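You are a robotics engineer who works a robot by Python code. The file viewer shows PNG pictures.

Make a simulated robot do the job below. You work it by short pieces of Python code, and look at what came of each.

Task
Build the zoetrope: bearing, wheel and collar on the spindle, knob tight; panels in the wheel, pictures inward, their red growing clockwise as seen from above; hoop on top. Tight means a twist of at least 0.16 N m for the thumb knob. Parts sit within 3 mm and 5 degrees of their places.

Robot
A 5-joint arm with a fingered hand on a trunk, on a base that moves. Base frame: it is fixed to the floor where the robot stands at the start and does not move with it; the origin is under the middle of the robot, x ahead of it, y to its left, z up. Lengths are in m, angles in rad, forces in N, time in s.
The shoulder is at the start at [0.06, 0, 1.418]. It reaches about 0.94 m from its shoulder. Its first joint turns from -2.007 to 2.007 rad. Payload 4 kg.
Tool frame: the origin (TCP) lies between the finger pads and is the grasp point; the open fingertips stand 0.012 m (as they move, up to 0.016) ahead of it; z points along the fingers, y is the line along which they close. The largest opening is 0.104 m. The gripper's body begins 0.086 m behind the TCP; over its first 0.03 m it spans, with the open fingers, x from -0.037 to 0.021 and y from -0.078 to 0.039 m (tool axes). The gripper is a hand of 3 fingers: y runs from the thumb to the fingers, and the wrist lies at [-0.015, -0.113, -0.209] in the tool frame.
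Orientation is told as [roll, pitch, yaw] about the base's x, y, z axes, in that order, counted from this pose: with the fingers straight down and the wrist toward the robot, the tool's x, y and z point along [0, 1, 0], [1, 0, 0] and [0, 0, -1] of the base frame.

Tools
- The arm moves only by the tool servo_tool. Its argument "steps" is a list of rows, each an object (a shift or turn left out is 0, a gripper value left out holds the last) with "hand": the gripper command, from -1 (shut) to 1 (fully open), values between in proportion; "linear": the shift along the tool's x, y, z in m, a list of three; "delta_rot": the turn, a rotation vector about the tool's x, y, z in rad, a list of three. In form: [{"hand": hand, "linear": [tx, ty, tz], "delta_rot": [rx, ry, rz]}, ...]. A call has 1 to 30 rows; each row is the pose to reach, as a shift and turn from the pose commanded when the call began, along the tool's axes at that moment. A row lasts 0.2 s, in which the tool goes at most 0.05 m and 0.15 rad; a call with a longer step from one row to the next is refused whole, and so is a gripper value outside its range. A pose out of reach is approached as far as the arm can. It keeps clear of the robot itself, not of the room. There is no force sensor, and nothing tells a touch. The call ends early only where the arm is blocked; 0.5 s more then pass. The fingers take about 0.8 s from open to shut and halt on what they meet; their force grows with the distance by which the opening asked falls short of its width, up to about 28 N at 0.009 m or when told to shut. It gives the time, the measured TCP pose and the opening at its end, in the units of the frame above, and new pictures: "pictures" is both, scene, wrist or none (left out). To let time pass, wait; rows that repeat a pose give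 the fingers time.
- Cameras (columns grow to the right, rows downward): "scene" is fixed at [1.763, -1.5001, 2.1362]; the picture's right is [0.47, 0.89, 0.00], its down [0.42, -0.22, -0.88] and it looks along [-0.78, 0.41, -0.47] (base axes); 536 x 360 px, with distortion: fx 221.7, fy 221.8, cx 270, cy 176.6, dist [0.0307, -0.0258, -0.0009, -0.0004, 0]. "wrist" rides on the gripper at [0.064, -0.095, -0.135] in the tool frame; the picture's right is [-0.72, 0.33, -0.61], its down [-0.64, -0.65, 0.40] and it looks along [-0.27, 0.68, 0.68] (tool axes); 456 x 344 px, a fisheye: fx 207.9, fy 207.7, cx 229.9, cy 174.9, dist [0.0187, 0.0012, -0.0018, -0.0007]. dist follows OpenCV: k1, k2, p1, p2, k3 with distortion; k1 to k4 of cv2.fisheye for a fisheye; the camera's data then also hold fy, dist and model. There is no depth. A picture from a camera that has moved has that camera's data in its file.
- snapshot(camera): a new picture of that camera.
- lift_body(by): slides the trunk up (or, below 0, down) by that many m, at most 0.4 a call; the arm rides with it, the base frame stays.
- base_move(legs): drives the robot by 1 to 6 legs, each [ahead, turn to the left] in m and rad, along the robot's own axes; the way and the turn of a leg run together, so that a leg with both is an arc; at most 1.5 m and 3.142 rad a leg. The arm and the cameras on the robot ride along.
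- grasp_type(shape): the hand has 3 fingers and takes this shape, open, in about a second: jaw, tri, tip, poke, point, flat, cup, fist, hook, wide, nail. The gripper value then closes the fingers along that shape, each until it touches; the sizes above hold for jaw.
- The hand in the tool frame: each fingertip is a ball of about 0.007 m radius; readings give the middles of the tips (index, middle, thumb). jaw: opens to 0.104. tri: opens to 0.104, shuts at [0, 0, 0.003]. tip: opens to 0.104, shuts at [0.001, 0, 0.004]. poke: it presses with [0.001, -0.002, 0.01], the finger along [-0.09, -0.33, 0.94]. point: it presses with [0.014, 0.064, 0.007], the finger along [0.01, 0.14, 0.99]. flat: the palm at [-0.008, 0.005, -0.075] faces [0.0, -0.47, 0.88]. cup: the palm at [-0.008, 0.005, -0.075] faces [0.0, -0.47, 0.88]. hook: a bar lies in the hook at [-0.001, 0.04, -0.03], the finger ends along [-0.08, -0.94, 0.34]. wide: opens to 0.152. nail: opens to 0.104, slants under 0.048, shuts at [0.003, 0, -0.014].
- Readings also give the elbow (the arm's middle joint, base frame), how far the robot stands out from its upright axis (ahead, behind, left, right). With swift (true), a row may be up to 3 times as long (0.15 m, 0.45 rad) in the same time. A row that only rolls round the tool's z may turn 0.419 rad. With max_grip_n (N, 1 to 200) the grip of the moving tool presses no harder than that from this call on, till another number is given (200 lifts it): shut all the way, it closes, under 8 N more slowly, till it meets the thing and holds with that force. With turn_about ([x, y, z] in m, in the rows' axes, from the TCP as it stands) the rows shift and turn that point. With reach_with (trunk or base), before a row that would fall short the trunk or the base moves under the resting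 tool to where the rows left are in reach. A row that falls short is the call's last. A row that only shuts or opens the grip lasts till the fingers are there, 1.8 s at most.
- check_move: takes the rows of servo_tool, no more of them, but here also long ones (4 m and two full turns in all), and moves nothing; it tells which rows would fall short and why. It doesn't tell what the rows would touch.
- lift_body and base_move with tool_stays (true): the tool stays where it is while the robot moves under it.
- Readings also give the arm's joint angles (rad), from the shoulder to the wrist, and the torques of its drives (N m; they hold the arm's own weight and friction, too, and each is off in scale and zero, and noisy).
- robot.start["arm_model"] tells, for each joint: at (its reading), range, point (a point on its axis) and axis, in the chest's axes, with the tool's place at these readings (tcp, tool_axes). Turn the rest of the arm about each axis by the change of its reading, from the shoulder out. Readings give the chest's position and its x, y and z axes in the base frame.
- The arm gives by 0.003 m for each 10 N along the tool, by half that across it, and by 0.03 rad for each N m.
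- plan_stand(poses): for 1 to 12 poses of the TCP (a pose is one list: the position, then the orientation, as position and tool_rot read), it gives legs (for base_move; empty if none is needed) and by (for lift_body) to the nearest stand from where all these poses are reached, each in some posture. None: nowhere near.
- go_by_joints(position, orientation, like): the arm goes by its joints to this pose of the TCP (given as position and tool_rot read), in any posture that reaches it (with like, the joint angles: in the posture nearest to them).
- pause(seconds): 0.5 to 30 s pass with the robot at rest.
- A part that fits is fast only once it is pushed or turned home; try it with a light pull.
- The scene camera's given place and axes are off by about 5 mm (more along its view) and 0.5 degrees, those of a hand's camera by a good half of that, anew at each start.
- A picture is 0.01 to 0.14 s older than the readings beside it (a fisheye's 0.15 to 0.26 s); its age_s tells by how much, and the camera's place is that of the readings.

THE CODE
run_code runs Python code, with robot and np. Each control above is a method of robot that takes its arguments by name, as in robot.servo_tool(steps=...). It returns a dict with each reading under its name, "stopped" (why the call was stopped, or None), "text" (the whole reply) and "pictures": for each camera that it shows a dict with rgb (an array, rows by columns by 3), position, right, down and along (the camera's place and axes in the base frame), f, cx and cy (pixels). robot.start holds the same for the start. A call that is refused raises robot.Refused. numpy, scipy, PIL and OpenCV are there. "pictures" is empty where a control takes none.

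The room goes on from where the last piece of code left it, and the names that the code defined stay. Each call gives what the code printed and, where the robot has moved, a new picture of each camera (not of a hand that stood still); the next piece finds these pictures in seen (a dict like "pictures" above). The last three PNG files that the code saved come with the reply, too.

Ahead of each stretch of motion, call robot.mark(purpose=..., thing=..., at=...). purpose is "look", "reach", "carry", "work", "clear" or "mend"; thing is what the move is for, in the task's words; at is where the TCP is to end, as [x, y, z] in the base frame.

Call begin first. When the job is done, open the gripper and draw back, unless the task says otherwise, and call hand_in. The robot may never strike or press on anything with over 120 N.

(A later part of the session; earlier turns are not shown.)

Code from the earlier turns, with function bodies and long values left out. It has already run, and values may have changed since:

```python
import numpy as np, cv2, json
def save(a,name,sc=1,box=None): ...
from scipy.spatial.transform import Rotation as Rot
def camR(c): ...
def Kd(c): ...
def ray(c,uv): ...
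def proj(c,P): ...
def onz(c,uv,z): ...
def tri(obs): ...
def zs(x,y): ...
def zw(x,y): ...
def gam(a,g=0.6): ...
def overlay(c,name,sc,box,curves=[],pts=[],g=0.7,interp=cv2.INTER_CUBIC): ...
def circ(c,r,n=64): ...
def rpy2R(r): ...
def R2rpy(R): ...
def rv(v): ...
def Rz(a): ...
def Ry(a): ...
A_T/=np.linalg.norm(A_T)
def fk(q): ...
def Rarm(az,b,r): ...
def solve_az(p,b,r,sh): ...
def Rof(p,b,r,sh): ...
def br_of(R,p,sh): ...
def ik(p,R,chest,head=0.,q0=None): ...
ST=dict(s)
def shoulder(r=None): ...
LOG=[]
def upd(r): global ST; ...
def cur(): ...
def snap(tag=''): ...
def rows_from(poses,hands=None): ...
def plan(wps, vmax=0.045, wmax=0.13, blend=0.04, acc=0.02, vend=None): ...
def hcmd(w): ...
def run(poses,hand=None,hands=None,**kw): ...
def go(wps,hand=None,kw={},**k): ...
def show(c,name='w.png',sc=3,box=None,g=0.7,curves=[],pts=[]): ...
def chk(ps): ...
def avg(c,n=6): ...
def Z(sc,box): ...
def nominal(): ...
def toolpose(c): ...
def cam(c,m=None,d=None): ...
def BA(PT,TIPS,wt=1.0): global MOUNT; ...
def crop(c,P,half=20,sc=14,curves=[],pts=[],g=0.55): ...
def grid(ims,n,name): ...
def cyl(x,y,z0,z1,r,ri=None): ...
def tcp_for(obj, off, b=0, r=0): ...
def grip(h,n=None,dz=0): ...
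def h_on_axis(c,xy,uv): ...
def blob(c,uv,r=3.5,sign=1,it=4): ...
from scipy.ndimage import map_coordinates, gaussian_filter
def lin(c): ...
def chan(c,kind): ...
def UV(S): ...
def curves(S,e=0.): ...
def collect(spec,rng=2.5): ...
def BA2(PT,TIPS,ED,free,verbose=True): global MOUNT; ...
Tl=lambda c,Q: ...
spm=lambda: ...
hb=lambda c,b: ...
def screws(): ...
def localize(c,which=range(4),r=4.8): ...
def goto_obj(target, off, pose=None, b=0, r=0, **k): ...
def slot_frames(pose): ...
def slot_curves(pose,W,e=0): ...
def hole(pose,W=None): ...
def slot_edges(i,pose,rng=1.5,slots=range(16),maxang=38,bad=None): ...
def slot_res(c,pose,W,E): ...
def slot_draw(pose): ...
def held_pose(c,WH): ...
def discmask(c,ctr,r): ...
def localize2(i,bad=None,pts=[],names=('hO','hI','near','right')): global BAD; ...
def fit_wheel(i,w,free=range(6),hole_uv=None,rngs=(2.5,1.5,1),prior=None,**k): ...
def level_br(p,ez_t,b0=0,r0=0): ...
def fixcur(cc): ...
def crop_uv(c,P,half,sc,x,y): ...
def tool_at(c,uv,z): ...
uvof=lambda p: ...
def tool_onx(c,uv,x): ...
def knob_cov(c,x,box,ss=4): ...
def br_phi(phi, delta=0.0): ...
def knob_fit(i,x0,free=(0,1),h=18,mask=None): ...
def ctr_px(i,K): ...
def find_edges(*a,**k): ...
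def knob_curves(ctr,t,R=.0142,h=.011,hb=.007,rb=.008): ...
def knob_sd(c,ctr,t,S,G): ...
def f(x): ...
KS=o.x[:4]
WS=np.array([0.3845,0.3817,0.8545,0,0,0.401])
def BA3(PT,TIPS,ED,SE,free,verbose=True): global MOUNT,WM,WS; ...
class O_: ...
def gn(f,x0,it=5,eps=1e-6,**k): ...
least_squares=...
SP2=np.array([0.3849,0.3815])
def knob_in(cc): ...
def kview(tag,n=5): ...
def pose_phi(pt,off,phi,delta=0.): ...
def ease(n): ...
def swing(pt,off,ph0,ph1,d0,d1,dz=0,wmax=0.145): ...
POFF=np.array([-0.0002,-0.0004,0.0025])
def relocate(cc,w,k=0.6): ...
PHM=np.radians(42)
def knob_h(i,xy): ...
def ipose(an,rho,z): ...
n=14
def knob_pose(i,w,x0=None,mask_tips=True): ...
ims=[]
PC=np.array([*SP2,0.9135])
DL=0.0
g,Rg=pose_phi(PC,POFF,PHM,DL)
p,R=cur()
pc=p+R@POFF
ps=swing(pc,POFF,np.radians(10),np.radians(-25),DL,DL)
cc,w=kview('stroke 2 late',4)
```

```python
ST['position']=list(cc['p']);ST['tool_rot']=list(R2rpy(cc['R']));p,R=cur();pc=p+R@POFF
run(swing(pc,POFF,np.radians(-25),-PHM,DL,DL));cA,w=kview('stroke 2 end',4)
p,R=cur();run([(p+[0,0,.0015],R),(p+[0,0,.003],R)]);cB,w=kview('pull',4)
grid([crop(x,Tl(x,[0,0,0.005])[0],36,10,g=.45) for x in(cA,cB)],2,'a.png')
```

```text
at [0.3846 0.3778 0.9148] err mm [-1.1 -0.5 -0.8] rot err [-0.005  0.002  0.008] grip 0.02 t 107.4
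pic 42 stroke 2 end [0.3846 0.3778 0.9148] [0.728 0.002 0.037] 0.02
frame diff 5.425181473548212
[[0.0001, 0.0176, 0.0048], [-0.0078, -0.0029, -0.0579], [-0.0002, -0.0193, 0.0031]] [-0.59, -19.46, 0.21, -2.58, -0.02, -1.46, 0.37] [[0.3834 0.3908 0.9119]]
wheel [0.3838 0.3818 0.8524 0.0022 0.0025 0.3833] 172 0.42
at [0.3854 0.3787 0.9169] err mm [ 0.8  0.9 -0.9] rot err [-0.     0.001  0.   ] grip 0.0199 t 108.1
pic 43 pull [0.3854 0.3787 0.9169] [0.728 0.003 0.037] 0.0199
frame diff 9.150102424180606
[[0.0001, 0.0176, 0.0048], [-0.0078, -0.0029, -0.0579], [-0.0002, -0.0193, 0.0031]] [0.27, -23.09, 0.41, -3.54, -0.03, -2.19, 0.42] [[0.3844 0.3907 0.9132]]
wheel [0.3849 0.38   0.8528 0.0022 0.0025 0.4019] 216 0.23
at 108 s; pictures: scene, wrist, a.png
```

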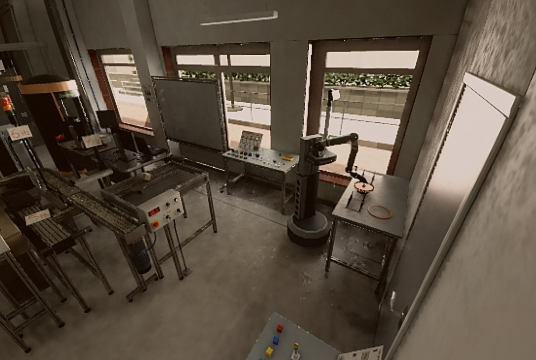

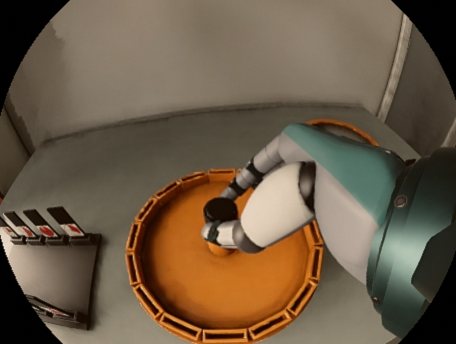

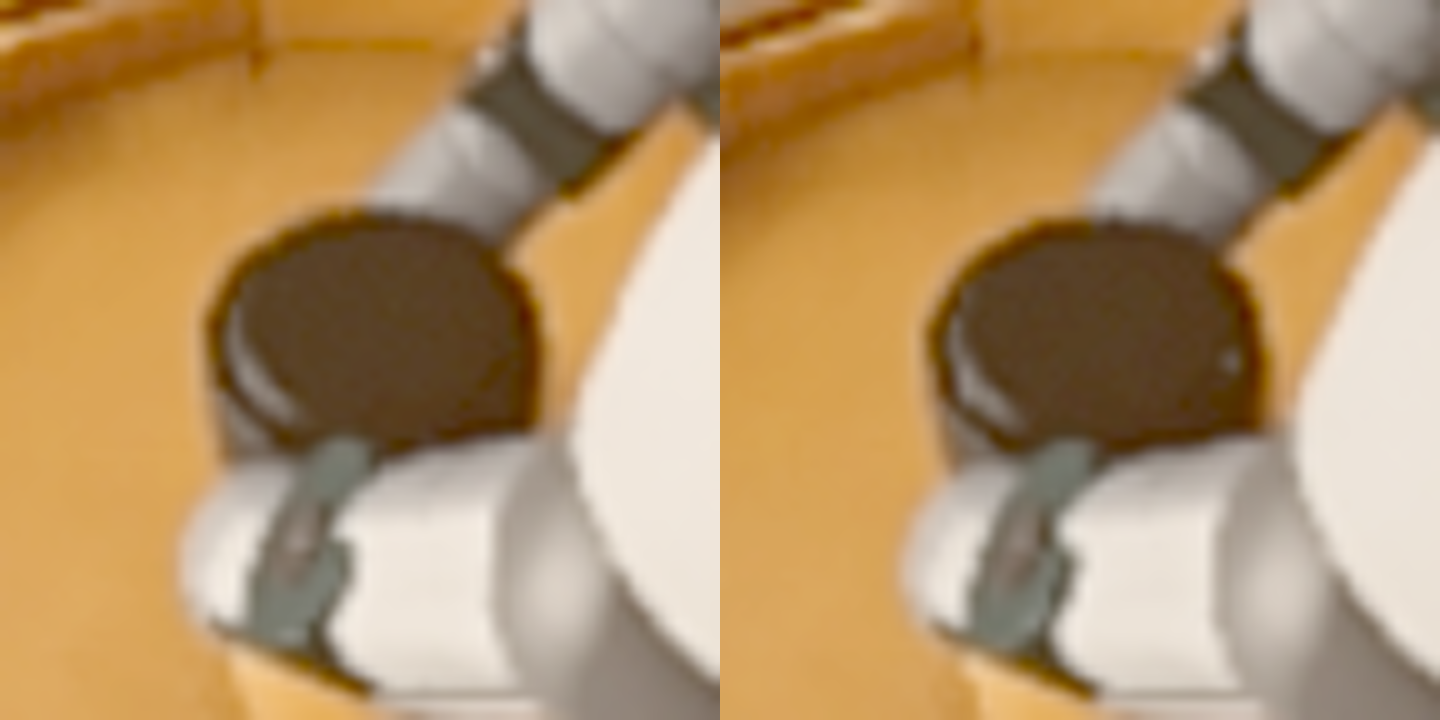

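```python
relocate(cB,w);p,R=cur()
r_=upd(robot.servo_tool(steps=[{'linear':list(R.T@[0,0,-.003]),'hand':hcmd(0.042)}]))
ps=swing(np.r_[SP2,.9125],POFF,-PHM,PHM,DL,DL)
run(ps);cc,w=kview('wound back 2',6);i=len(LOG)-1;print(knob_h(i,w[:2]));x=knob_pose(i,w)
fr=[robot.snapshot(camera='wrist')['pictures']['wrist']['rgb'].astype(float) for _ in range(3)];print([np.abs(f_-fr[0]).mean() for f_ in fr],[f_.mean() for f_ in fr])
grid([crop(cam(LOG[j]),[*SP2,.905],30,12,g=.45) for j in(37,i)],2,'a.png')
```

```text
at [0.3831 0.3811 0.9126] err mm [ 0.  -0.7 -1.6] rot err [ 0.002  0.004 -0.005] grip 0.042 t 113.3
pic 44 wound back 2 [0.3831 0.3811 0.9126] [-0.729 -0.002  1.599] 0.042
frame diff 0.8116223820209438
[[0.0, 0.0278, 0.0045], [-0.0091, -0.0044, -0.0466], [0.0008, -0.0293, 0.0033]] [0.34, -18.95, -0.01, -2.73, -0.04, -0.76, 0.3] [[0.3844 0.3799 0.8997]]
wheel [0.3844 0.3811 0.852  0.0022 0.0025 0.4008] 188 0.36
(array([0.8957, 0.9199]), np.float64(5.85))
44 off mm [-0.1 -0.5] gap mm 4.32 tilt [ 0.0255 -0.0318] 41 1.14
[np.float64(0.0), np.float64(11.419951890384876), np.float64(4.239899955800354)] [np.float64(80.22784917720658), np.float64(68.84052852577179), np.float64(84.41361731606148)]
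at 113 s; pictures: scene, wrist, a.png
```

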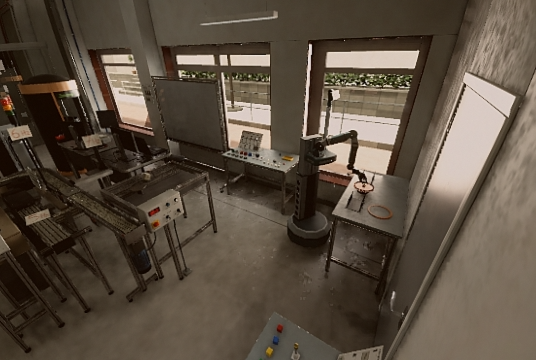

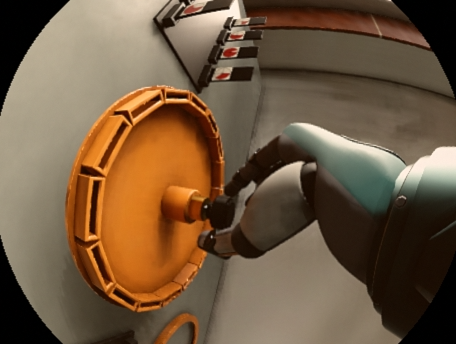

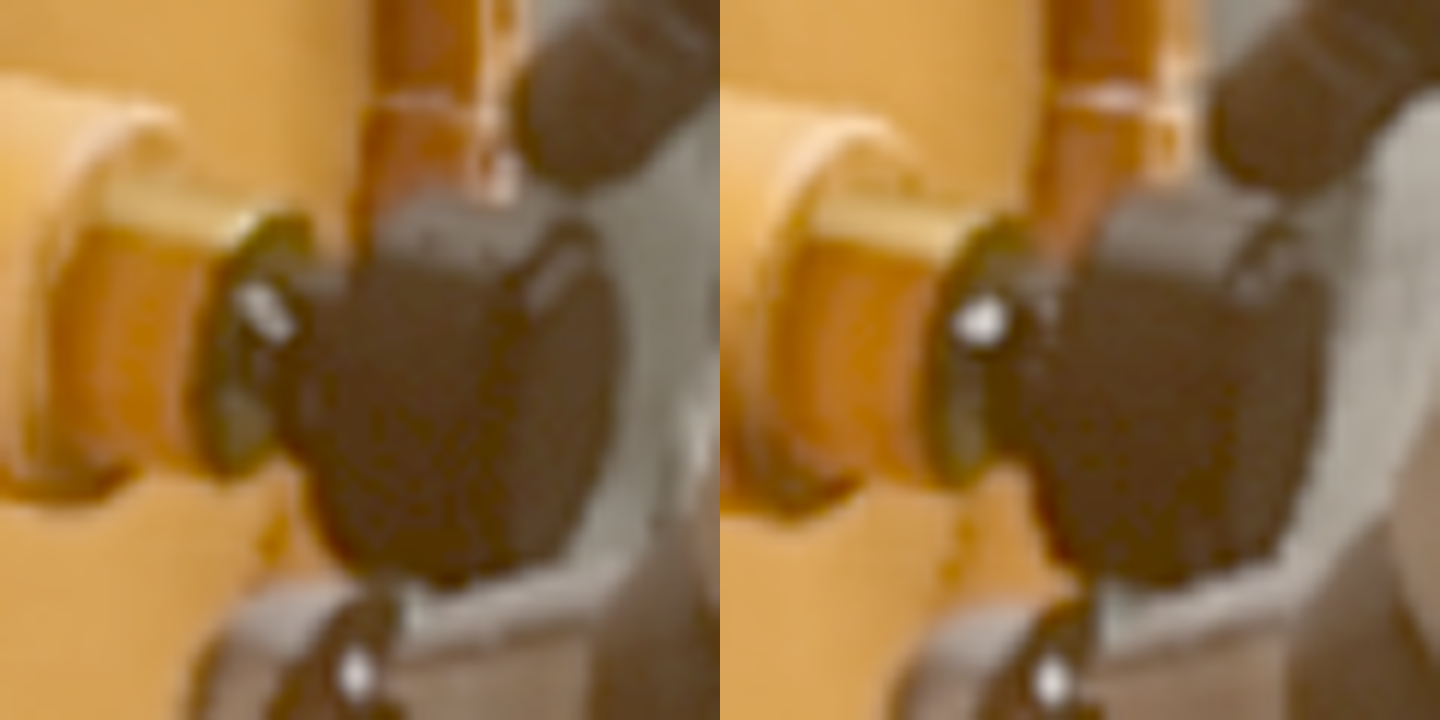

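```python
relocate(cc,w);IOFF=np.array([-0.0002,0.0280,0.004]);bd,rd,_=br_phi(PHM,0.0);KX=SP2.copy()
top=0.9194+0.6*(WS[2]-w[2]);p,R=cur();ic=p+R@IOFF;a0=np.arctan2(ic[1]-KX[1],ic[0]-KX[0])
z0=top+.0028;rho=.0163
ps=[ipose(a0+.1,.026,top+.001),ipose(a0+.1,.021,z0+.002),ipose(a0-.1,rho+.001,z0+.0005)]+[ipose(a0-.1-(2*np.pi-.1)*k/n,rho,z0-.001*k/n) for k in range(1,n+1)]
run(ps);cc,w=kview('dial 4',5);i=len(LOG)-1;print(knob_h(i,w[:2]),Tl(cc,LOG[i]['tips'])[0]);x=knob_pose(i,w)
grid([crop(cam(LOG[j]),[*SP2,.905],30,12,g=.45) for j in(39,i)],2,'a.png')
```

```text
at [0.3815 0.3701 0.9262] err mm [-1.2  0.3  1.7] rot err [-0.002 -0.001  0.004] grip 0.0419 t 117.2
pic 45 dial 4 [0.3815 0.3701 0.9262] [-0.734  0.002  1.593] 0.0419
frame diff 3.734952995376037
[[0.0007, 0.0287, 0.0035], [-0.0091, -0.0044, -0.0466], [0.0008, -0.0293, 0.0033]] [1.68, -17.44, 0.32, -2.45, -0.03, -0.6, 0.19] [[0.3831 0.369  0.9133]]
wheel [0.3849 0.3822 0.8535 0.0022 0.0025 0.401 ] 191 0.32
(array([0.8973, 0.9208]), np.float64(5.25)) [0.3826 0.3991 0.923 ]
45 off mm [ 0.4 -0.6] gap mm 3.96 tilt [ 0.0504 -0.0019] 47 1.05
at 117 s; pictures: scene, wrist, a.png
```

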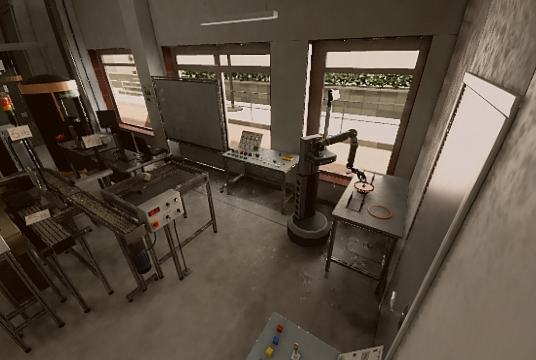

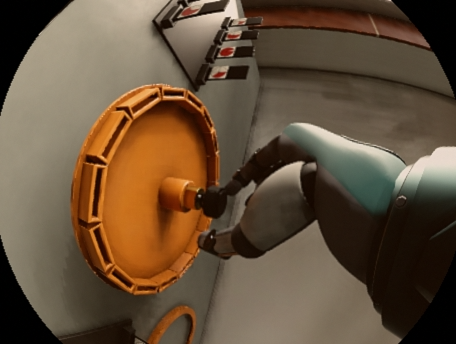

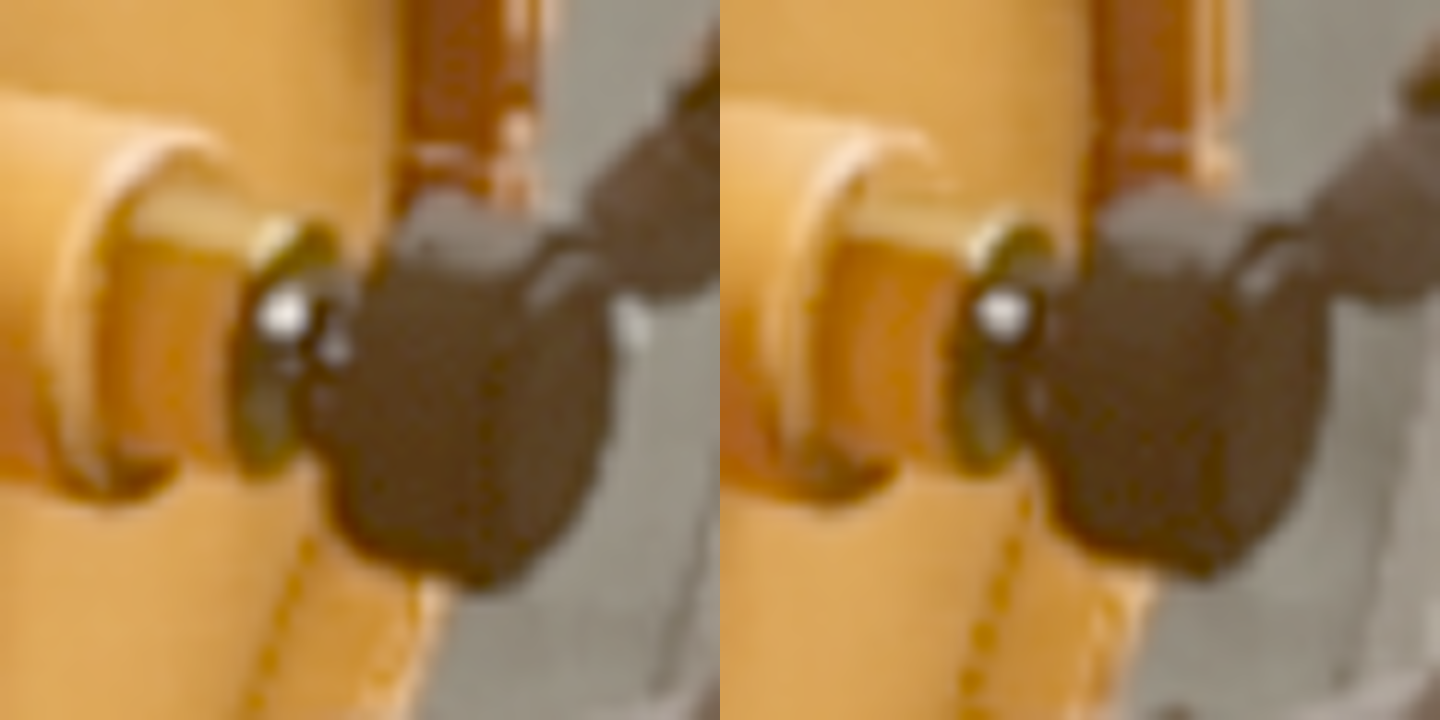

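```python
PA,PB,DL=np.radians(50),np.radians(-58),0.11
GAP=4.0
def pcen(): return np.r_[SP2,WS[2]+.0445+GAP*1e-3+.0122]
def quiet(fn,*a,**k):
    import io,contextlib
    with contextlib.redirect_stdout(io.StringIO()): return fn(*a,**k)
def cycle(force=14):
    global GAP,cc,w
    ps=swing(pcen(),POFF,PA,PB,DL,DL,dz=-0.0003)
    if not chk(ps): return False
    g0=pose_phi(pcen(),POFF,PA,DL)
    r1=quiet(run,[g0,g0]+ps,hands=[hcmd(.034),-1]+[-1]*len(ps),max_grip_n=force);tq=ST['joint torques'];ft=ST['fingertips'];p,R=cur();e=p-ps[-1][0]
    if r1.get('stopped'): print(r1['text']);return False
    ST['position']=list((p+ps[-1][0])/2)
    back=swing(pcen(),POFF,PB,PA,DL,DL,wmax=0.3)
    p,R=cur();r2=quiet(run,[(p,R)]+back,hand=hcmd(0.042),swift=True)
    if r2.get('stopped'): print(r2['text']);return False
    cc,w=quiet(kview,'knob cycle',4);i=len(LOG)-1;kh=knob_h(i,w[:2]);x=quiet(knob_pose,i,w);g=(x[2]-KS[1]/2-KS[2]-w[2]-.0445)*1e3
    print('pic',i,'gap fit %.2f edge %.2f'%(g,kh[1]),'tilt',x[3:],'wheel',w[[0,1,2,5]],'tq',tq,'tips',ft[0],ft[2],'err',np.round(e*1e3,1),'t',ST['clock'])
    GAP=0.5*g+0.5*(kh[1]-1.4);relocate(cc,w);return True
relocate(cc,w);p,R=cur();g,Rg=pose_phi(pcen(),POFF,PA,DL)
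gm,Rm=pose_phi(pcen()+[0,0,.005],POFF,(PA+PHM)/2,DL/2)
run([(p+[0,0.006,0.0005],R),(gm,Rm),(g,Rg)])
for _ in range(3):
    if not cycle(): break
grid([crop(cam(LOG[j]),[*SP2,.905],30,9,g=.45) for j in range(len(LOG)-3,len(LOG))],3,'a.png')
```

```text
at [0.3832 0.3809 0.914 ] err mm [ 0.4 -0.8 -0.8] rot err [ 0.006  0.001 -0.002] grip 0.0422 t 118.2
pic 46 gap fit 3.86 edge 5.20 tilt [ 0.0206 -0.0436] wheel [0.384  0.3807 0.852  0.4122] tq [0.66, -20.8, 0.22, -2.24, -0.03, -1.3, 0.28] tips [0.0004, 0.0184, 0.0042] [0.0, -0.0195, 0.0029] err [-0.4 -0.2  0.3] t 128.1
pic 47 gap fit 3.08 edge 5.00 tilt [ 0.037  -0.0309] wheel [0.3843 0.3814 0.8523 0.4026] tq [1.41, -19.25, 0.29, -2.17, -0.05, -1.14, 0.28] tips [0.0, 0.0181, 0.0043] [-0.0007, -0.0203, 0.0027] err [-0.1 -2.6  0.1] t 138.2
pic 48 gap fit 3.04 edge 4.68 tilt [ 0.0497 -0.0332] wheel [0.3839 0.381  0.8537 0.4025] tq [-0.9, -18.93, 0.2, -1.0, -0.05, -1.12, 0.31] tips [0.0001, 0.0185, 0.004] [0.0004, -0.0202, 0.0009] err [-0.9 -0.9  1. ] t 147.6
at 148 s; pictures: scene, wrist, a.png
```

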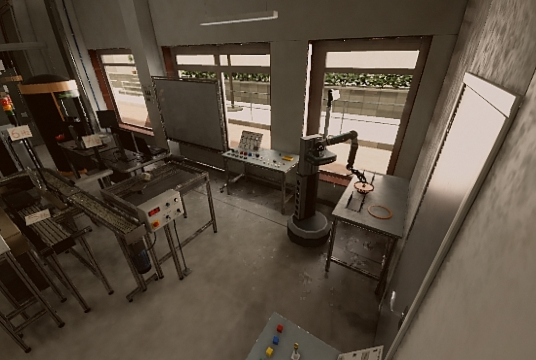

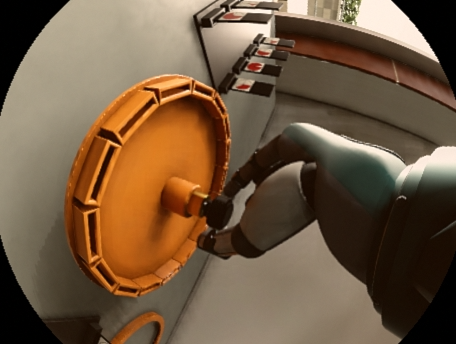

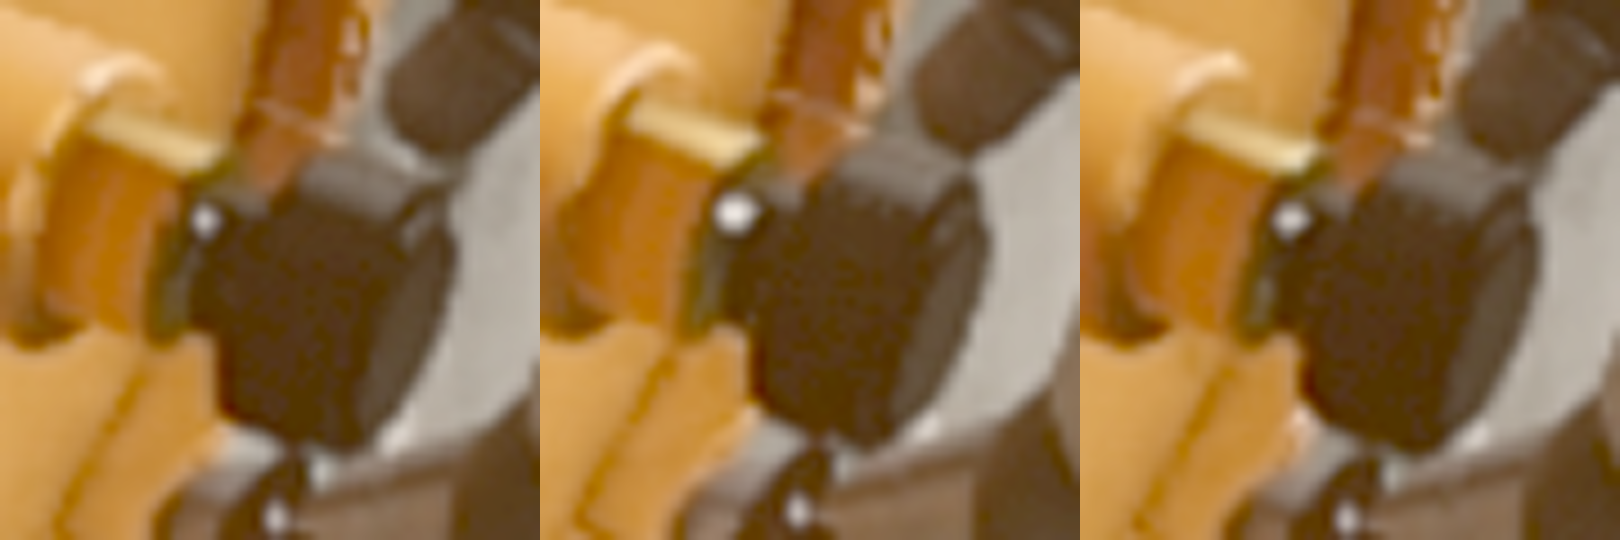

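```python
for _ in range(7):
    if not cycle(): break
    if GAP<1.0: break
grid([crop(cam(LOG[j]),[*SP2,.905],30,9,g=.45) for j in range(len(LOG)-6,len(LOG))],3,'a.png')
```

```text
pic 49 gap fit 2.44 edge 4.38 tilt [ 0.0268 -0.0393] wheel [0.3838 0.3811 0.8525 0.3998] tq [-0.51, -20.09, 0.26, -2.72, -0.02, -1.34, 0.3] tips [0.0001, 0.0193, 0.004] [-0.0015, -0.0196, 0.0021] err [-0.6  0.2 -0.5] t 157.7
pic 50 gap fit 2.57 edge 4.14 tilt [ 0.0383 -0.0261] wheel [0.3842 0.383  0.8531 0.4022] tq [0.17, -20.05, 0.24, -2.11, -0.03, -1.62, 0.34] tips [0.0013, 0.0186, 0.0027] [-0.0001, -0.0196, 0.0028] err [-0.6 -0.1  0.5] t 167.5
pic 51 gap fit 4.95 edge 3.94 tilt [-0.1187  0.1443] wheel [0.3842 0.3809 0.8541 0.4023] tq [2.55, -20.19, -0.04, -1.64, -0.03, -1.35, 0.29] tips [-0.0001, 0.019, 0.0044] [-0.0003, -0.0205, 0.003] err [-1.  -1.7  0.6] t 178.0
pic 52 gap fit 2.97 edge 3.85 tilt [-0.0941  0.1214] wheel [0.3836 0.3812 0.8537 0.4059] tq [0.89, -20.5, 0.29, -2.04, -0.02, -1.45, 0.31] tips [0.0014, 0.0194, 0.0042] [0.0008, -0.0184, 0.0029] err [-1.7 -0.8  0.7] t 187.8
pic 53 gap fit 1.91 edge 3.60 tilt [ 0.0026 -0.0375] wheel [0.3838 0.3822 0.8524 0.4084] tq [0.63, -17.83, 0.41, -0.8, -0.07, -0.73, 0.23] tips [0.0003, 0.0191, 0.0044] [0.0001, -0.0191, 0.0028] err [-2.2 -0.  -0.3] t 197.3
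pic 54 gap fit 3.84 edge 3.30 tilt [-0.1122  0.1125] wheel [0.3846 0.3808 0.8519 0.4013] tq [1.46, -19.62, 0.5, -2.11, -0.06, -1.27, 0.24] tips [-0.0001, 0.0191, 0.0038] [0.0, -0.0207, 0.0024] err [-0.1 -1.6  0.6] t 207.8
pic 55 gap fit 2.02 edge 3.25 tilt [0.0603 0.1419] wheel [0.3836 0.3809 0.8529 0.4078] tq [1.06, -17.19, 0.45, 0.31, -0.04, -0.57, 0.34] tips [0.0, 0.0179, 0.0029] [-0.0001, -0.0201, 0.0027] err [ 0.3  2.2 -0.4] t 216.9
at 217 s; pictures: scene, wrist, a.png
```

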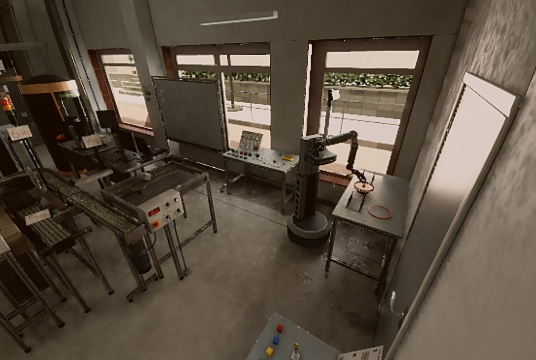

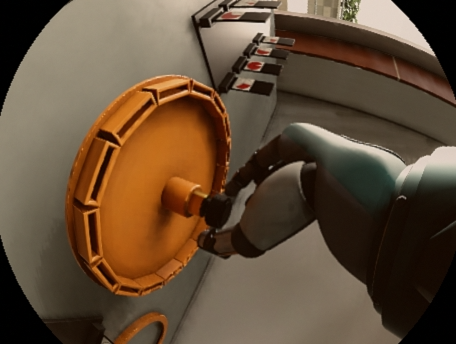

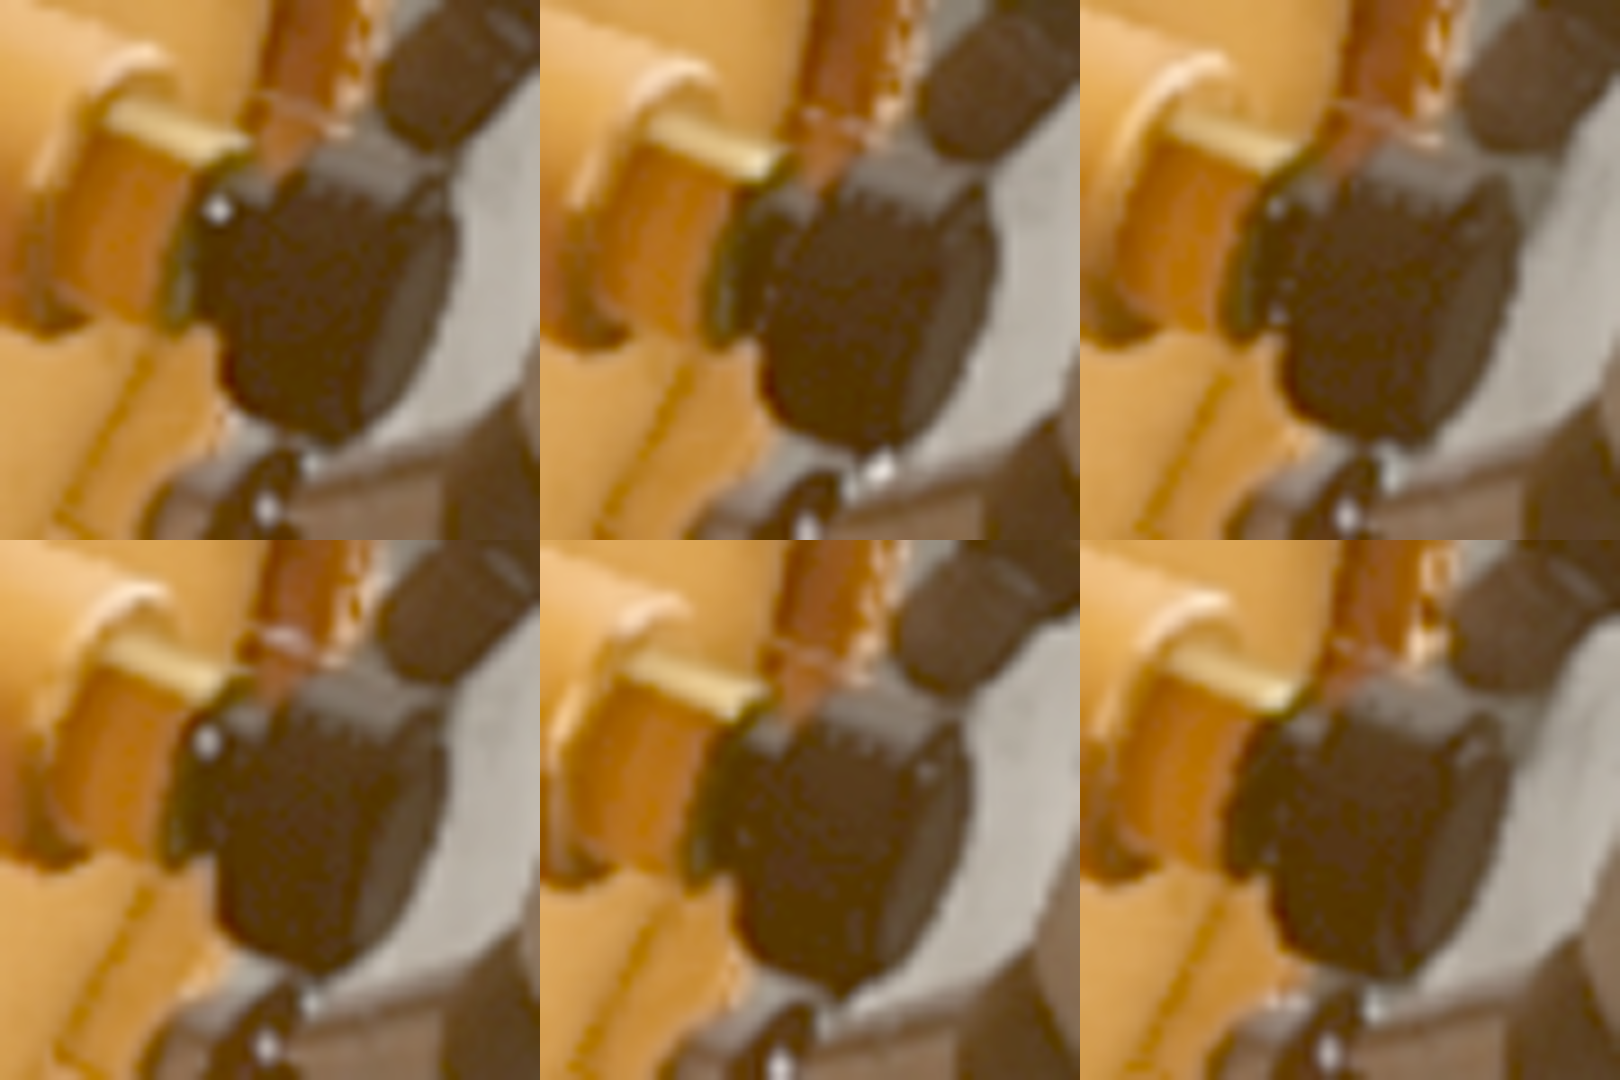

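```python
def cycle(force=14):
    global GAP,cc,w
    ps=swing(pcen(),POFF,PA,PB,DL,DL,dz=-0.0002)
    if not chk(ps): return False
    g0=pose_phi(pcen(),POFF,PA,DL)
    r1=quiet(run,[g0]+ps,hands=[-1]+[-1]*len(ps),max_grip_n=force) if 0 else quiet(run,[g0,g0]+ps,hands=[hcmd(.034),-1]+[-1]*len(ps),max_grip_n=force)
    tq=ST['joint torques'];ft=ST['fingertips'];p,R=cur();e=p-ps[-1][0];er=Rot.from_matrix(R@ps[-1][1].T).as_rotvec()
    if r1.get('stopped'): print(r1['text']);return False
    if tq[6]>0.43: print('RESISTS tq',tq,'tips',ft,'err',e,er);return False
    ST['position']=list((p+ps[-1][0])/2)
    back=swing(pcen(),POFF,PB,PA,DL,DL,wmax=0.3)
    p,R=cur();r2=quiet(run,[(p,R)]+back,hand=hcmd(0.042),swift=True)
    if r2.get('stopped'): print(r2['text']);return False
    cc,w=quiet(kview,'knob cycle',4);i=len(LOG)-1;kh=knob_h(i,w[:2])
    print('pic',i,'edge %.2f'%kh[1],kh[0]-w[2],'wheel',w[[0,1,2,5]],'tq',tq,'tips',ft[0],ft[2],'err',np.round(e*1e3,1),er,'t',ST['clock'])
    GAP=kh[1]-1.5;relocate(cc,w);return True
GAP=1.8
for _ in range(5):
    if not cycle(): break
grid([crop(cam(LOG[j]),[*SP2,.905],30,9,g=.45) for j in range(len(LOG)-6,len(LOG))],3,'a.png')
```

```text
pic 56 edge 3.09 [0.0441 0.0654] wheel [0.3845 0.3825 0.8537 0.4068] tq [7.49, -10.16, 0.07, 6.06, 0.0, 1.76, -0.03] tips [0.0013, 0.016, 0.004] [0.0, -0.0174, 0.0018] err [-0.1  9.4  4.2] [ 0.0081 -0.005   0.0096] t 226.7
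pic 57 edge 3.21 [0.0435 0.065 ] wheel [0.3843 0.3821 0.8528 0.4005] tq [6.74, -10.85, 0.28, 5.09, -0.05, 1.46, -0.01] tips [0.0004, 0.0148, 0.0038] [0.0025, -0.0193, 0.0024] err [0.6 9.  2.1] [-0.0008 -0.0039  0.008 ] t 236.6
pic 58 edge 3.10 [0.0435 0.0649] wheel [0.3838 0.3818 0.8536 0.4021] tq [8.05, -10.13, 0.24, 6.3, -0.03, 1.52, -0.01] tips [0.0017, 0.0155, 0.004] [0.0005, -0.0176, 0.0021] err [0.8 6.4 1.6] [ 0.006  -0.0058  0.0072] t 246.4
pic 59 edge 2.97 [0.0438 0.065 ] wheel [0.3838 0.3817 0.8529 0.4007] tq [7.22, -11.19, 0.59, 4.87, 0.0, 1.21, 0.0] tips [0.0018, 0.0159, 0.0039] [0.001, -0.0193, 0.0015] err [0.5 7.2 0.7] [ 0.0088 -0.0072  0.0054] t 256.4
would fall short: row 21, 22 (row 21: the arm can't take that pose from this posture; short by 0.002 m and 0.07 rad; no clear posture reaches the last pose from here; with reach_with the robot looks for a place from which the rows are in reach)
fingertips at the last pose, as now bent (base frame): [[0.411, 0.38, 0.908], [0.375, 0.337, 0.931], [0.355, 0.387, 0.914]]
at 256 s; pictures: scene, wrist, a.png
```

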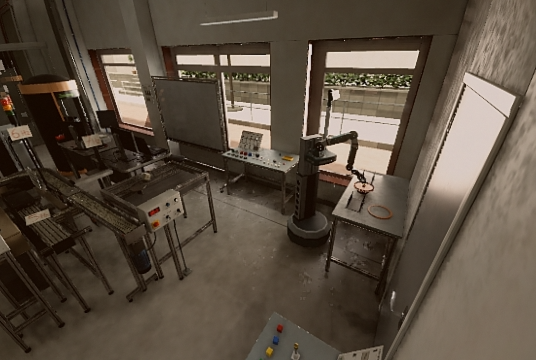

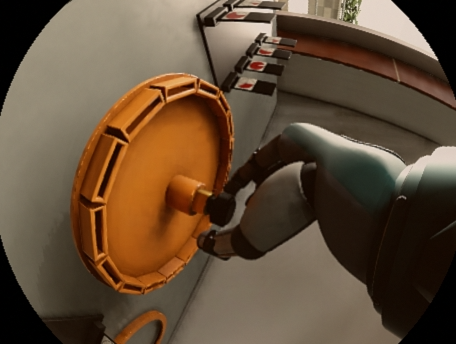

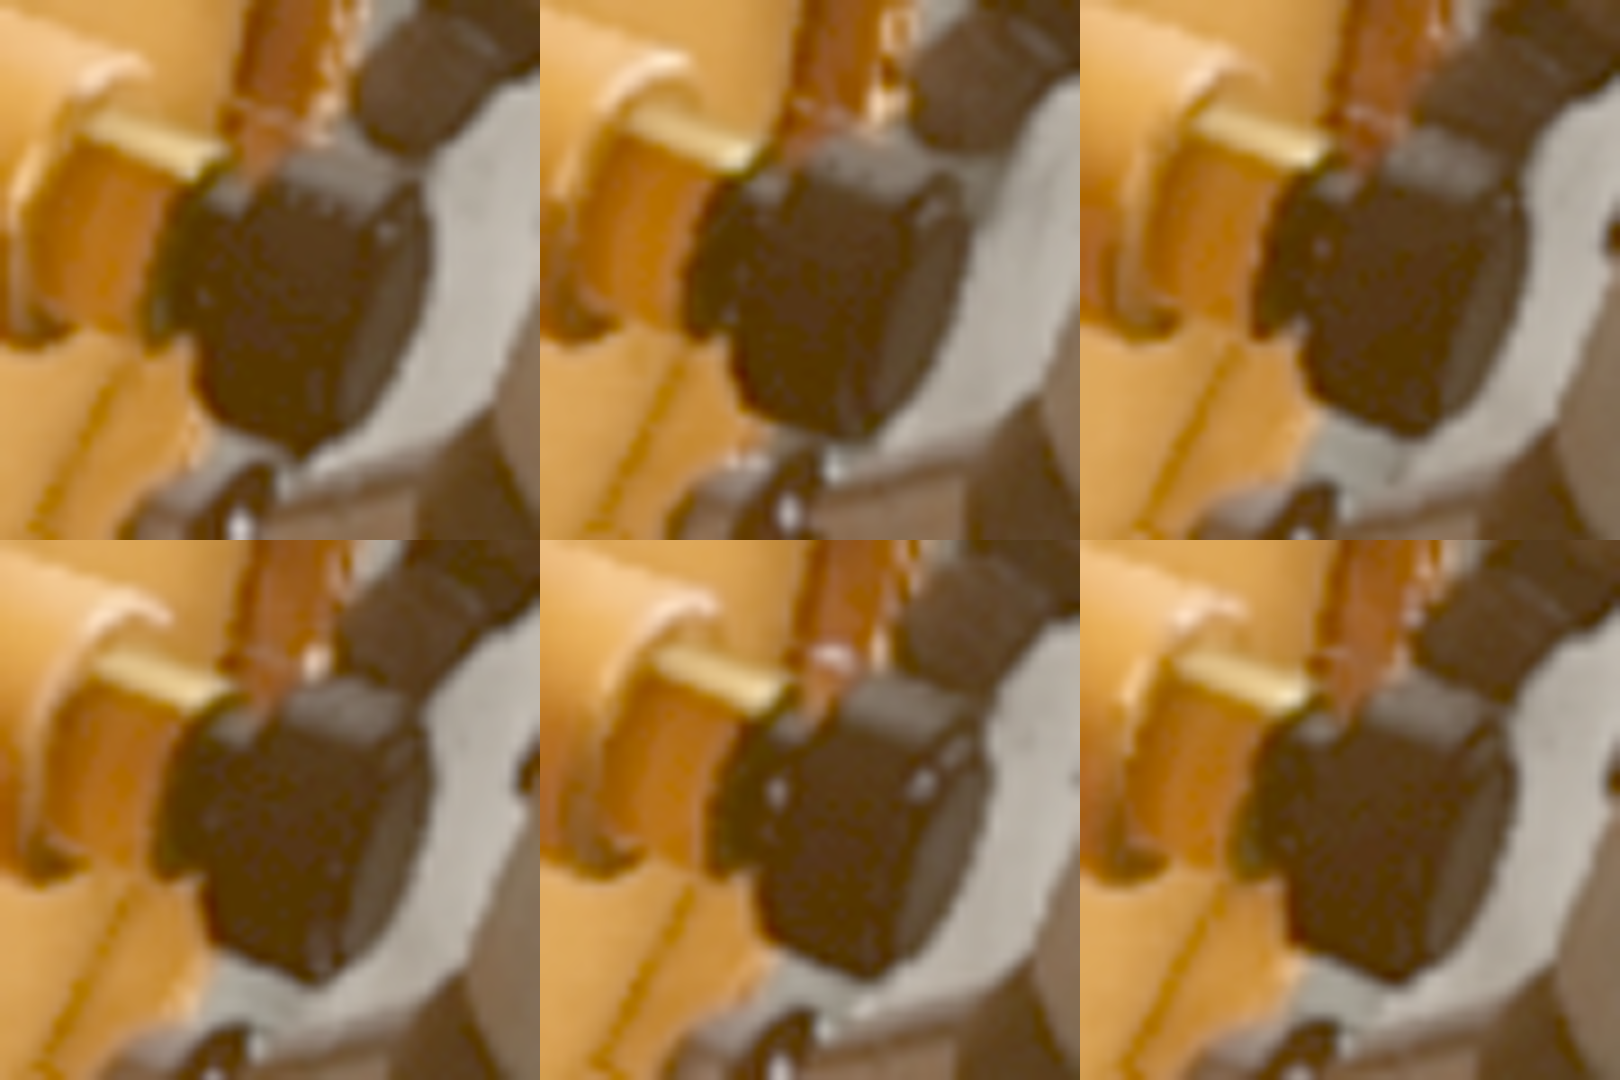

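```python
PCt=np.r_[SP2,WS[2]+0.0585];p,R=cur();print(p+R@POFF,PCt)
ps=swing(PCt,POFF,PA,np.radians(16),DL,0.0,wmax=0.14)
if chk(ps):
    run(ps);cc,w=kview('before tightening',3);relocate(cc,w);g0=pose_phi(PCt,POFF,np.radians(16),0)
    run([g0,g0],hands=[hcmd(.034),-1],max_grip_n=24);print('closed',ST['joint torques'],ST['fingertips'])
    cc,w=kview('pinched',3);fixcur(cc);p,R=cur();pc=p+R@POFF
    run(swing(pc,POFF,np.radians(16),np.radians(6),0,0,wmax=0.08));print('10 deg',ST['joint torques'],ST['fingertips'])
```

```text
[0.3853 0.3776 0.9101] [0.3849 0.3815 0.9112]
at [0.3834 0.382  0.9129] err mm [-0.8 -0.2 -0.7] rot err [0.002 0.    0.   ] grip 0.0421 t 258.6
pic 60 before tightening [0.3834 0.382  0.9129] [-0.278 -0.002  1.19 ] 0.0421
frame diff 4.861187610499116
[[-0.0001, 0.0278, 0.0037], [-0.0098, -0.0046, -0.0472], [0.0001, -0.0288, 0.0019]] [0.34, -19.43, 0.32, -3.5, 0.01, -0.78, 0.19] [[0.3795 0.3827 0.901 ]]
wheel [0.3841 0.3818 0.8524 0.0022 0.0025 0.4016] 214 0.23
at [0.3831 0.382  0.9124] err mm [-1.1 -0.2 -1.2] rot err [ 0.002 -0.001  0.   ] grip 0.0243 t 259.9
closed [0.52, -19.01, -0.04, -3.19, -0.04, -0.53, 0.24] [[-0.0002, 0.0184, 0.0044], [-0.0094, -0.0032, -0.0518], [0.0003, -0.0201, 0.0018]]
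pic 61 pinched [0.3831 0.382  0.9124] [-0.28  -0.002  1.19 ] 0.0243
frame diff 6.549110482116143
[[-0.0002, 0.0184, 0.0044], [-0.0094, -0.0032, -0.0518], [0.0003, -0.0201, 0.0018]] [0.52, -19.01, -0.04, -3.19, -0.04, -0.53, 0.24] [[0.3792 0.3821 0.9007]]
wheel [0.384  0.3813 0.8525 0.0022 0.0025 0.4011] 213 0.24
at [0.3824 0.383  0.9131] err mm [-1.8  1.2  0.1] rot err [-0.003 -0.001  0.006] grip 0.022 t 261.5
10 deg [0.14, -19.84, 0.61, -4.59, 0.0, -0.84, 0.29] [[-0.0008, 0.0176, 0.0039], [-0.0095, -0.0025, -0.0589], [-0.0049, -0.0197, 0.0024]]
at 262 s; pictures: scene, wrist
```

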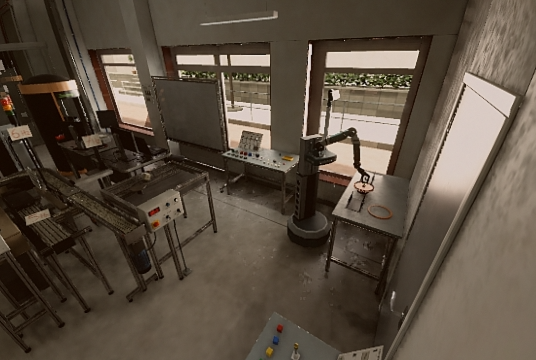

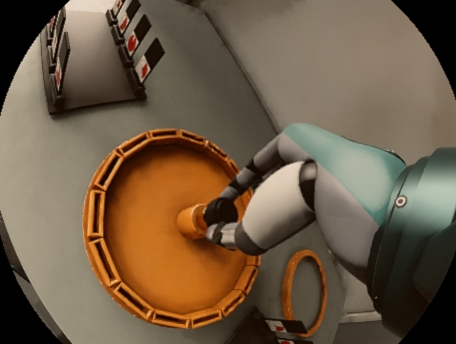

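```python
def twist_est(base=(0.35,0.22)):
    q=ST['joint torques'];p,R=cur();sh=shoulder();L=np.hypot(*(p-sh)[:2]);a=-(R@A_T)[2]
    A=np.array([[L,1],[-0.035*np.hypot(R[0,0],R[1,0]),a]]);F,t=np.linalg.solve(A,[q[0]-base[0],q[6]-base[1]]);print('side force %.1f N, twist %.2f N m'%(F,t),q,ST['fingertips'])
twist_est()
p,R=cur();pc=p+R@POFF;xl=R[:,0]*[1,1,0]
ST['position']=list(p);ph=np.radians(6)
ps=[pose_phi(pc-xl*0.0025*t,POFF,ph-np.radians(7)*t,0) for t in (.25,.55,.85,1)]
run(ps);twist_est()
```

```text
side force -0.5 N, twist 0.06 N m [0.14, -19.84, 0.61, -4.59, 0.0, -0.84, 0.29] [[-0.0008, 0.0176, 0.0039], [-0.0095, -0.0025, -0.0589], [-0.0049, -0.0197, 0.0024]]
at [0.3837 0.3824 0.9131] err mm [-1.1  1.  -0. ] rot err [ 0.005 -0.004  0.004] grip 0.0226 t 263.0
side force 0.5 N, twist 0.36 N m [0.95, -20.79, -0.02, -4.39, -0.03, -0.85, 0.49] [[0.0017, 0.017, 0.0042], [-0.0095, -0.0025, -0.0589], [-0.0049, -0.0197, 0.0024]]
at 263 s; pictures: scene, wrist
```

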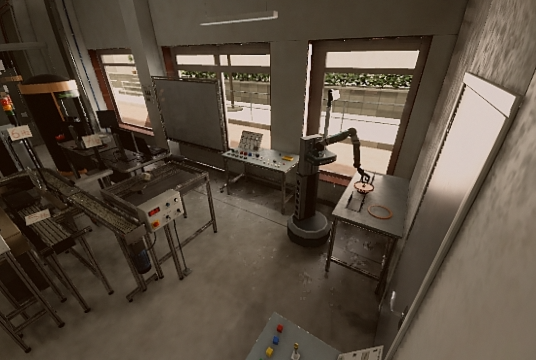

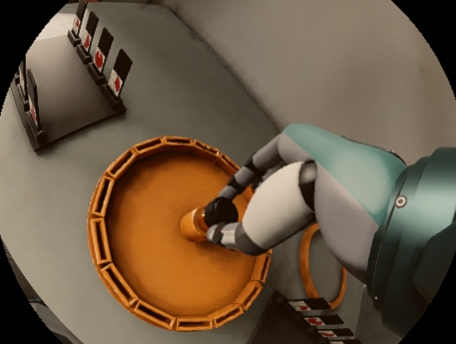

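```python
p,R=cur();pc=p+R@POFF;xl=R[:,0]*[1,1,0];ph=-ST['tool_rot'][0];print(ph)
ps=[pose_phi(pc-xl*0.0015*t,POFF,ph-np.radians(6)*t,0) for t in (.35,.75,1)]
run(ps);twist_est()
c=snap('tight');show(cam(c),'a.png',12,(170,170,270,260),g=.45)
```

```text
-0.018
at [0.3914 0.3862 0.9146] err mm [6.4 5.1 1.5] rot err [ 0.007  0.    -0.008] grip 0.0169 t 264.0
side force 4.3 N, twist -0.39 N m [2.2, -14.17, 0.33, 5.11, -0.03, 2.36, -0.24] [[0.0005, 0.0098, 0.0017], [-0.0095, -0.0025, -0.0589], [0.0106, 0.0071, -0.0071]]
pic 62 tight [0.3914 0.3862 0.9146] [ 0.129 -0.004  0.622] 0.0169
at 264 s; pictures: scene, wrist, a.png
```

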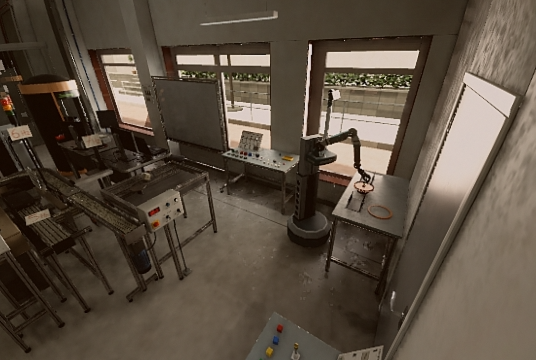

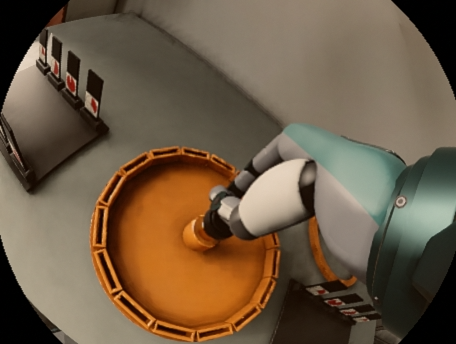

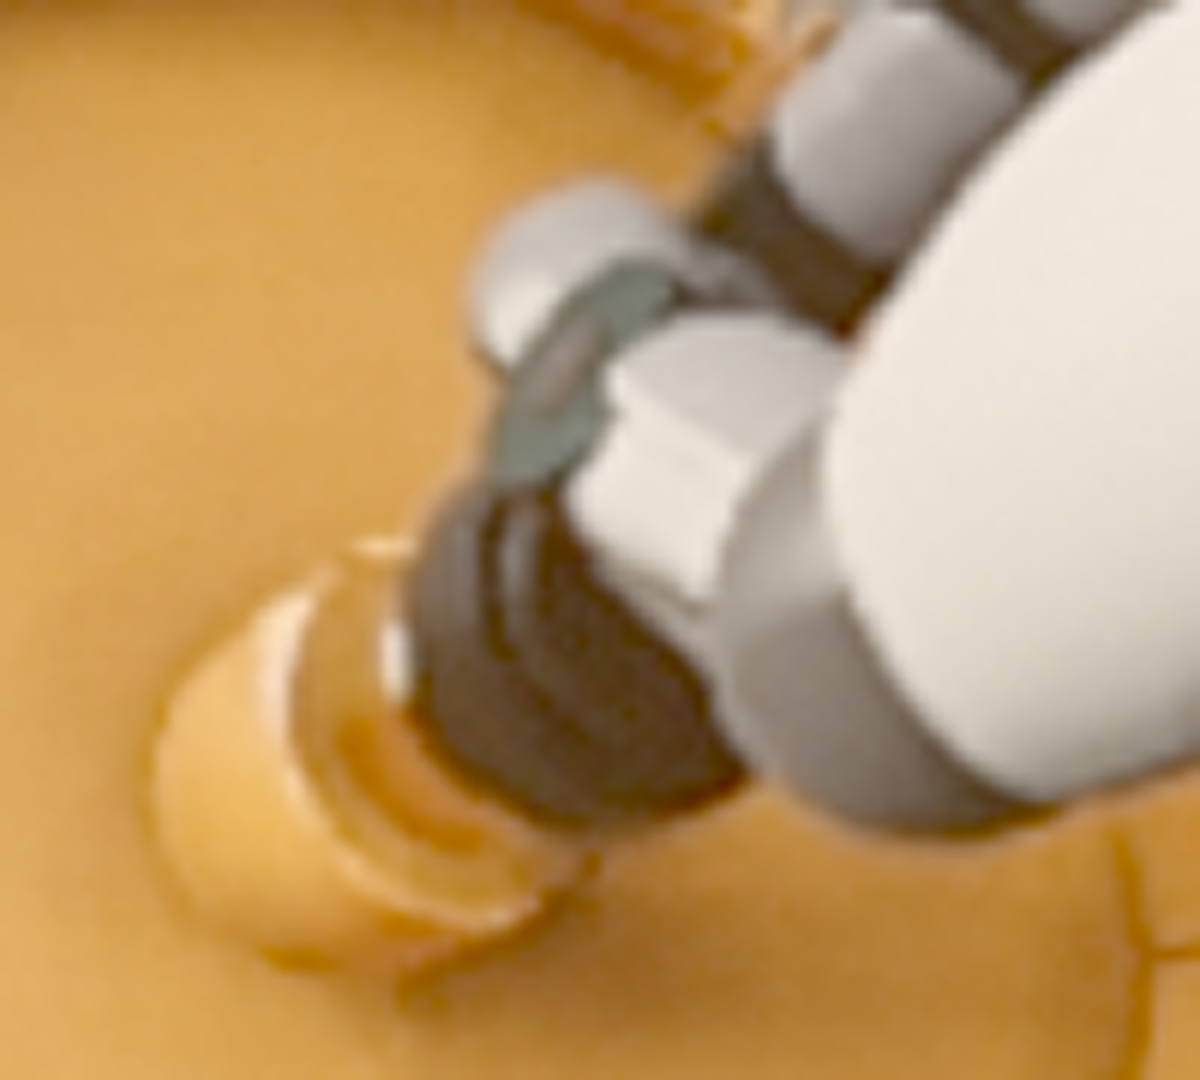

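```python
robot.mark(purpose='mend',thing='thumb knob',at=[0.384,0.383,0.915])
p,R=cur()
upd(robot.servo_tool(steps=[{'linear':list(R.T@[0,0,.007]),'hand':hcmd(0.05)}]))
upd(robot.grasp_type(shape='jaw'));print(ST['position'],ST['fingertips'],ST['joint torques'])
robot.mark(purpose='work',thing='thumb knob',at=[0.384,0.383,0.915])
JOFF=np.array([-0.0025,0.0005,0.0035]);ph=np.radians(9)
p,R=cur();b_,r_,_=br_phi(ph);g=tcp_for(PCt+[0,0,.0003],JOFF,b_,r_)
run(plan([(g,b_,r_)],vmax=.01,acc=.006),hand=hcmd(0.04))
cc,w=kview('jaw at knob',3);print(cc['p']+cc['R']@JOFF)
show(cc,'a.png',10,(160,160,270,270),g=.45,curves=knob_curves(np.r_[w[:2],w[2]+.0585],(0,0),*KS),pts=Tl(cc,LOG[-1]['tips']))
```

```text
[0.3872, 0.379, 0.9205] [[0.0061, 0.0587, 0.0032], [-0.0104, 0.0562, 0.0039], [0.0001, -0.0589, 0.0023]] [0.14, -19.51, 0.07, -3.64, -0.05, -0.77, 0.15]
at [0.3818 0.3825 0.9154] err mm [-0.3 -0.1  0.8] rot err [-0.005  0.004 -0.001] grip 0.0377 t 267.6
pic 63 jaw at knob [0.3818 0.3825 0.9154] [-0.156  0.006  1.034] 0.0377
frame diff 1.8683573031415748
[[0.0062, 0.0268, 0.0041], [-0.01, 0.0268, 0.0037], [-0.0006, -0.027, 0.0029]] [0.55, -19.47, 0.25, -3.7, -0.03, -0.73, 0.3] [[0.3764 0.3844 0.9037]]
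wheel [0.384  0.3813 0.8533 0.0022 0.0025 0.4003] 215 0.22
[0.3848 0.3816 0.9122]
at 268 s; pictures: scene, wrist, a.png
```

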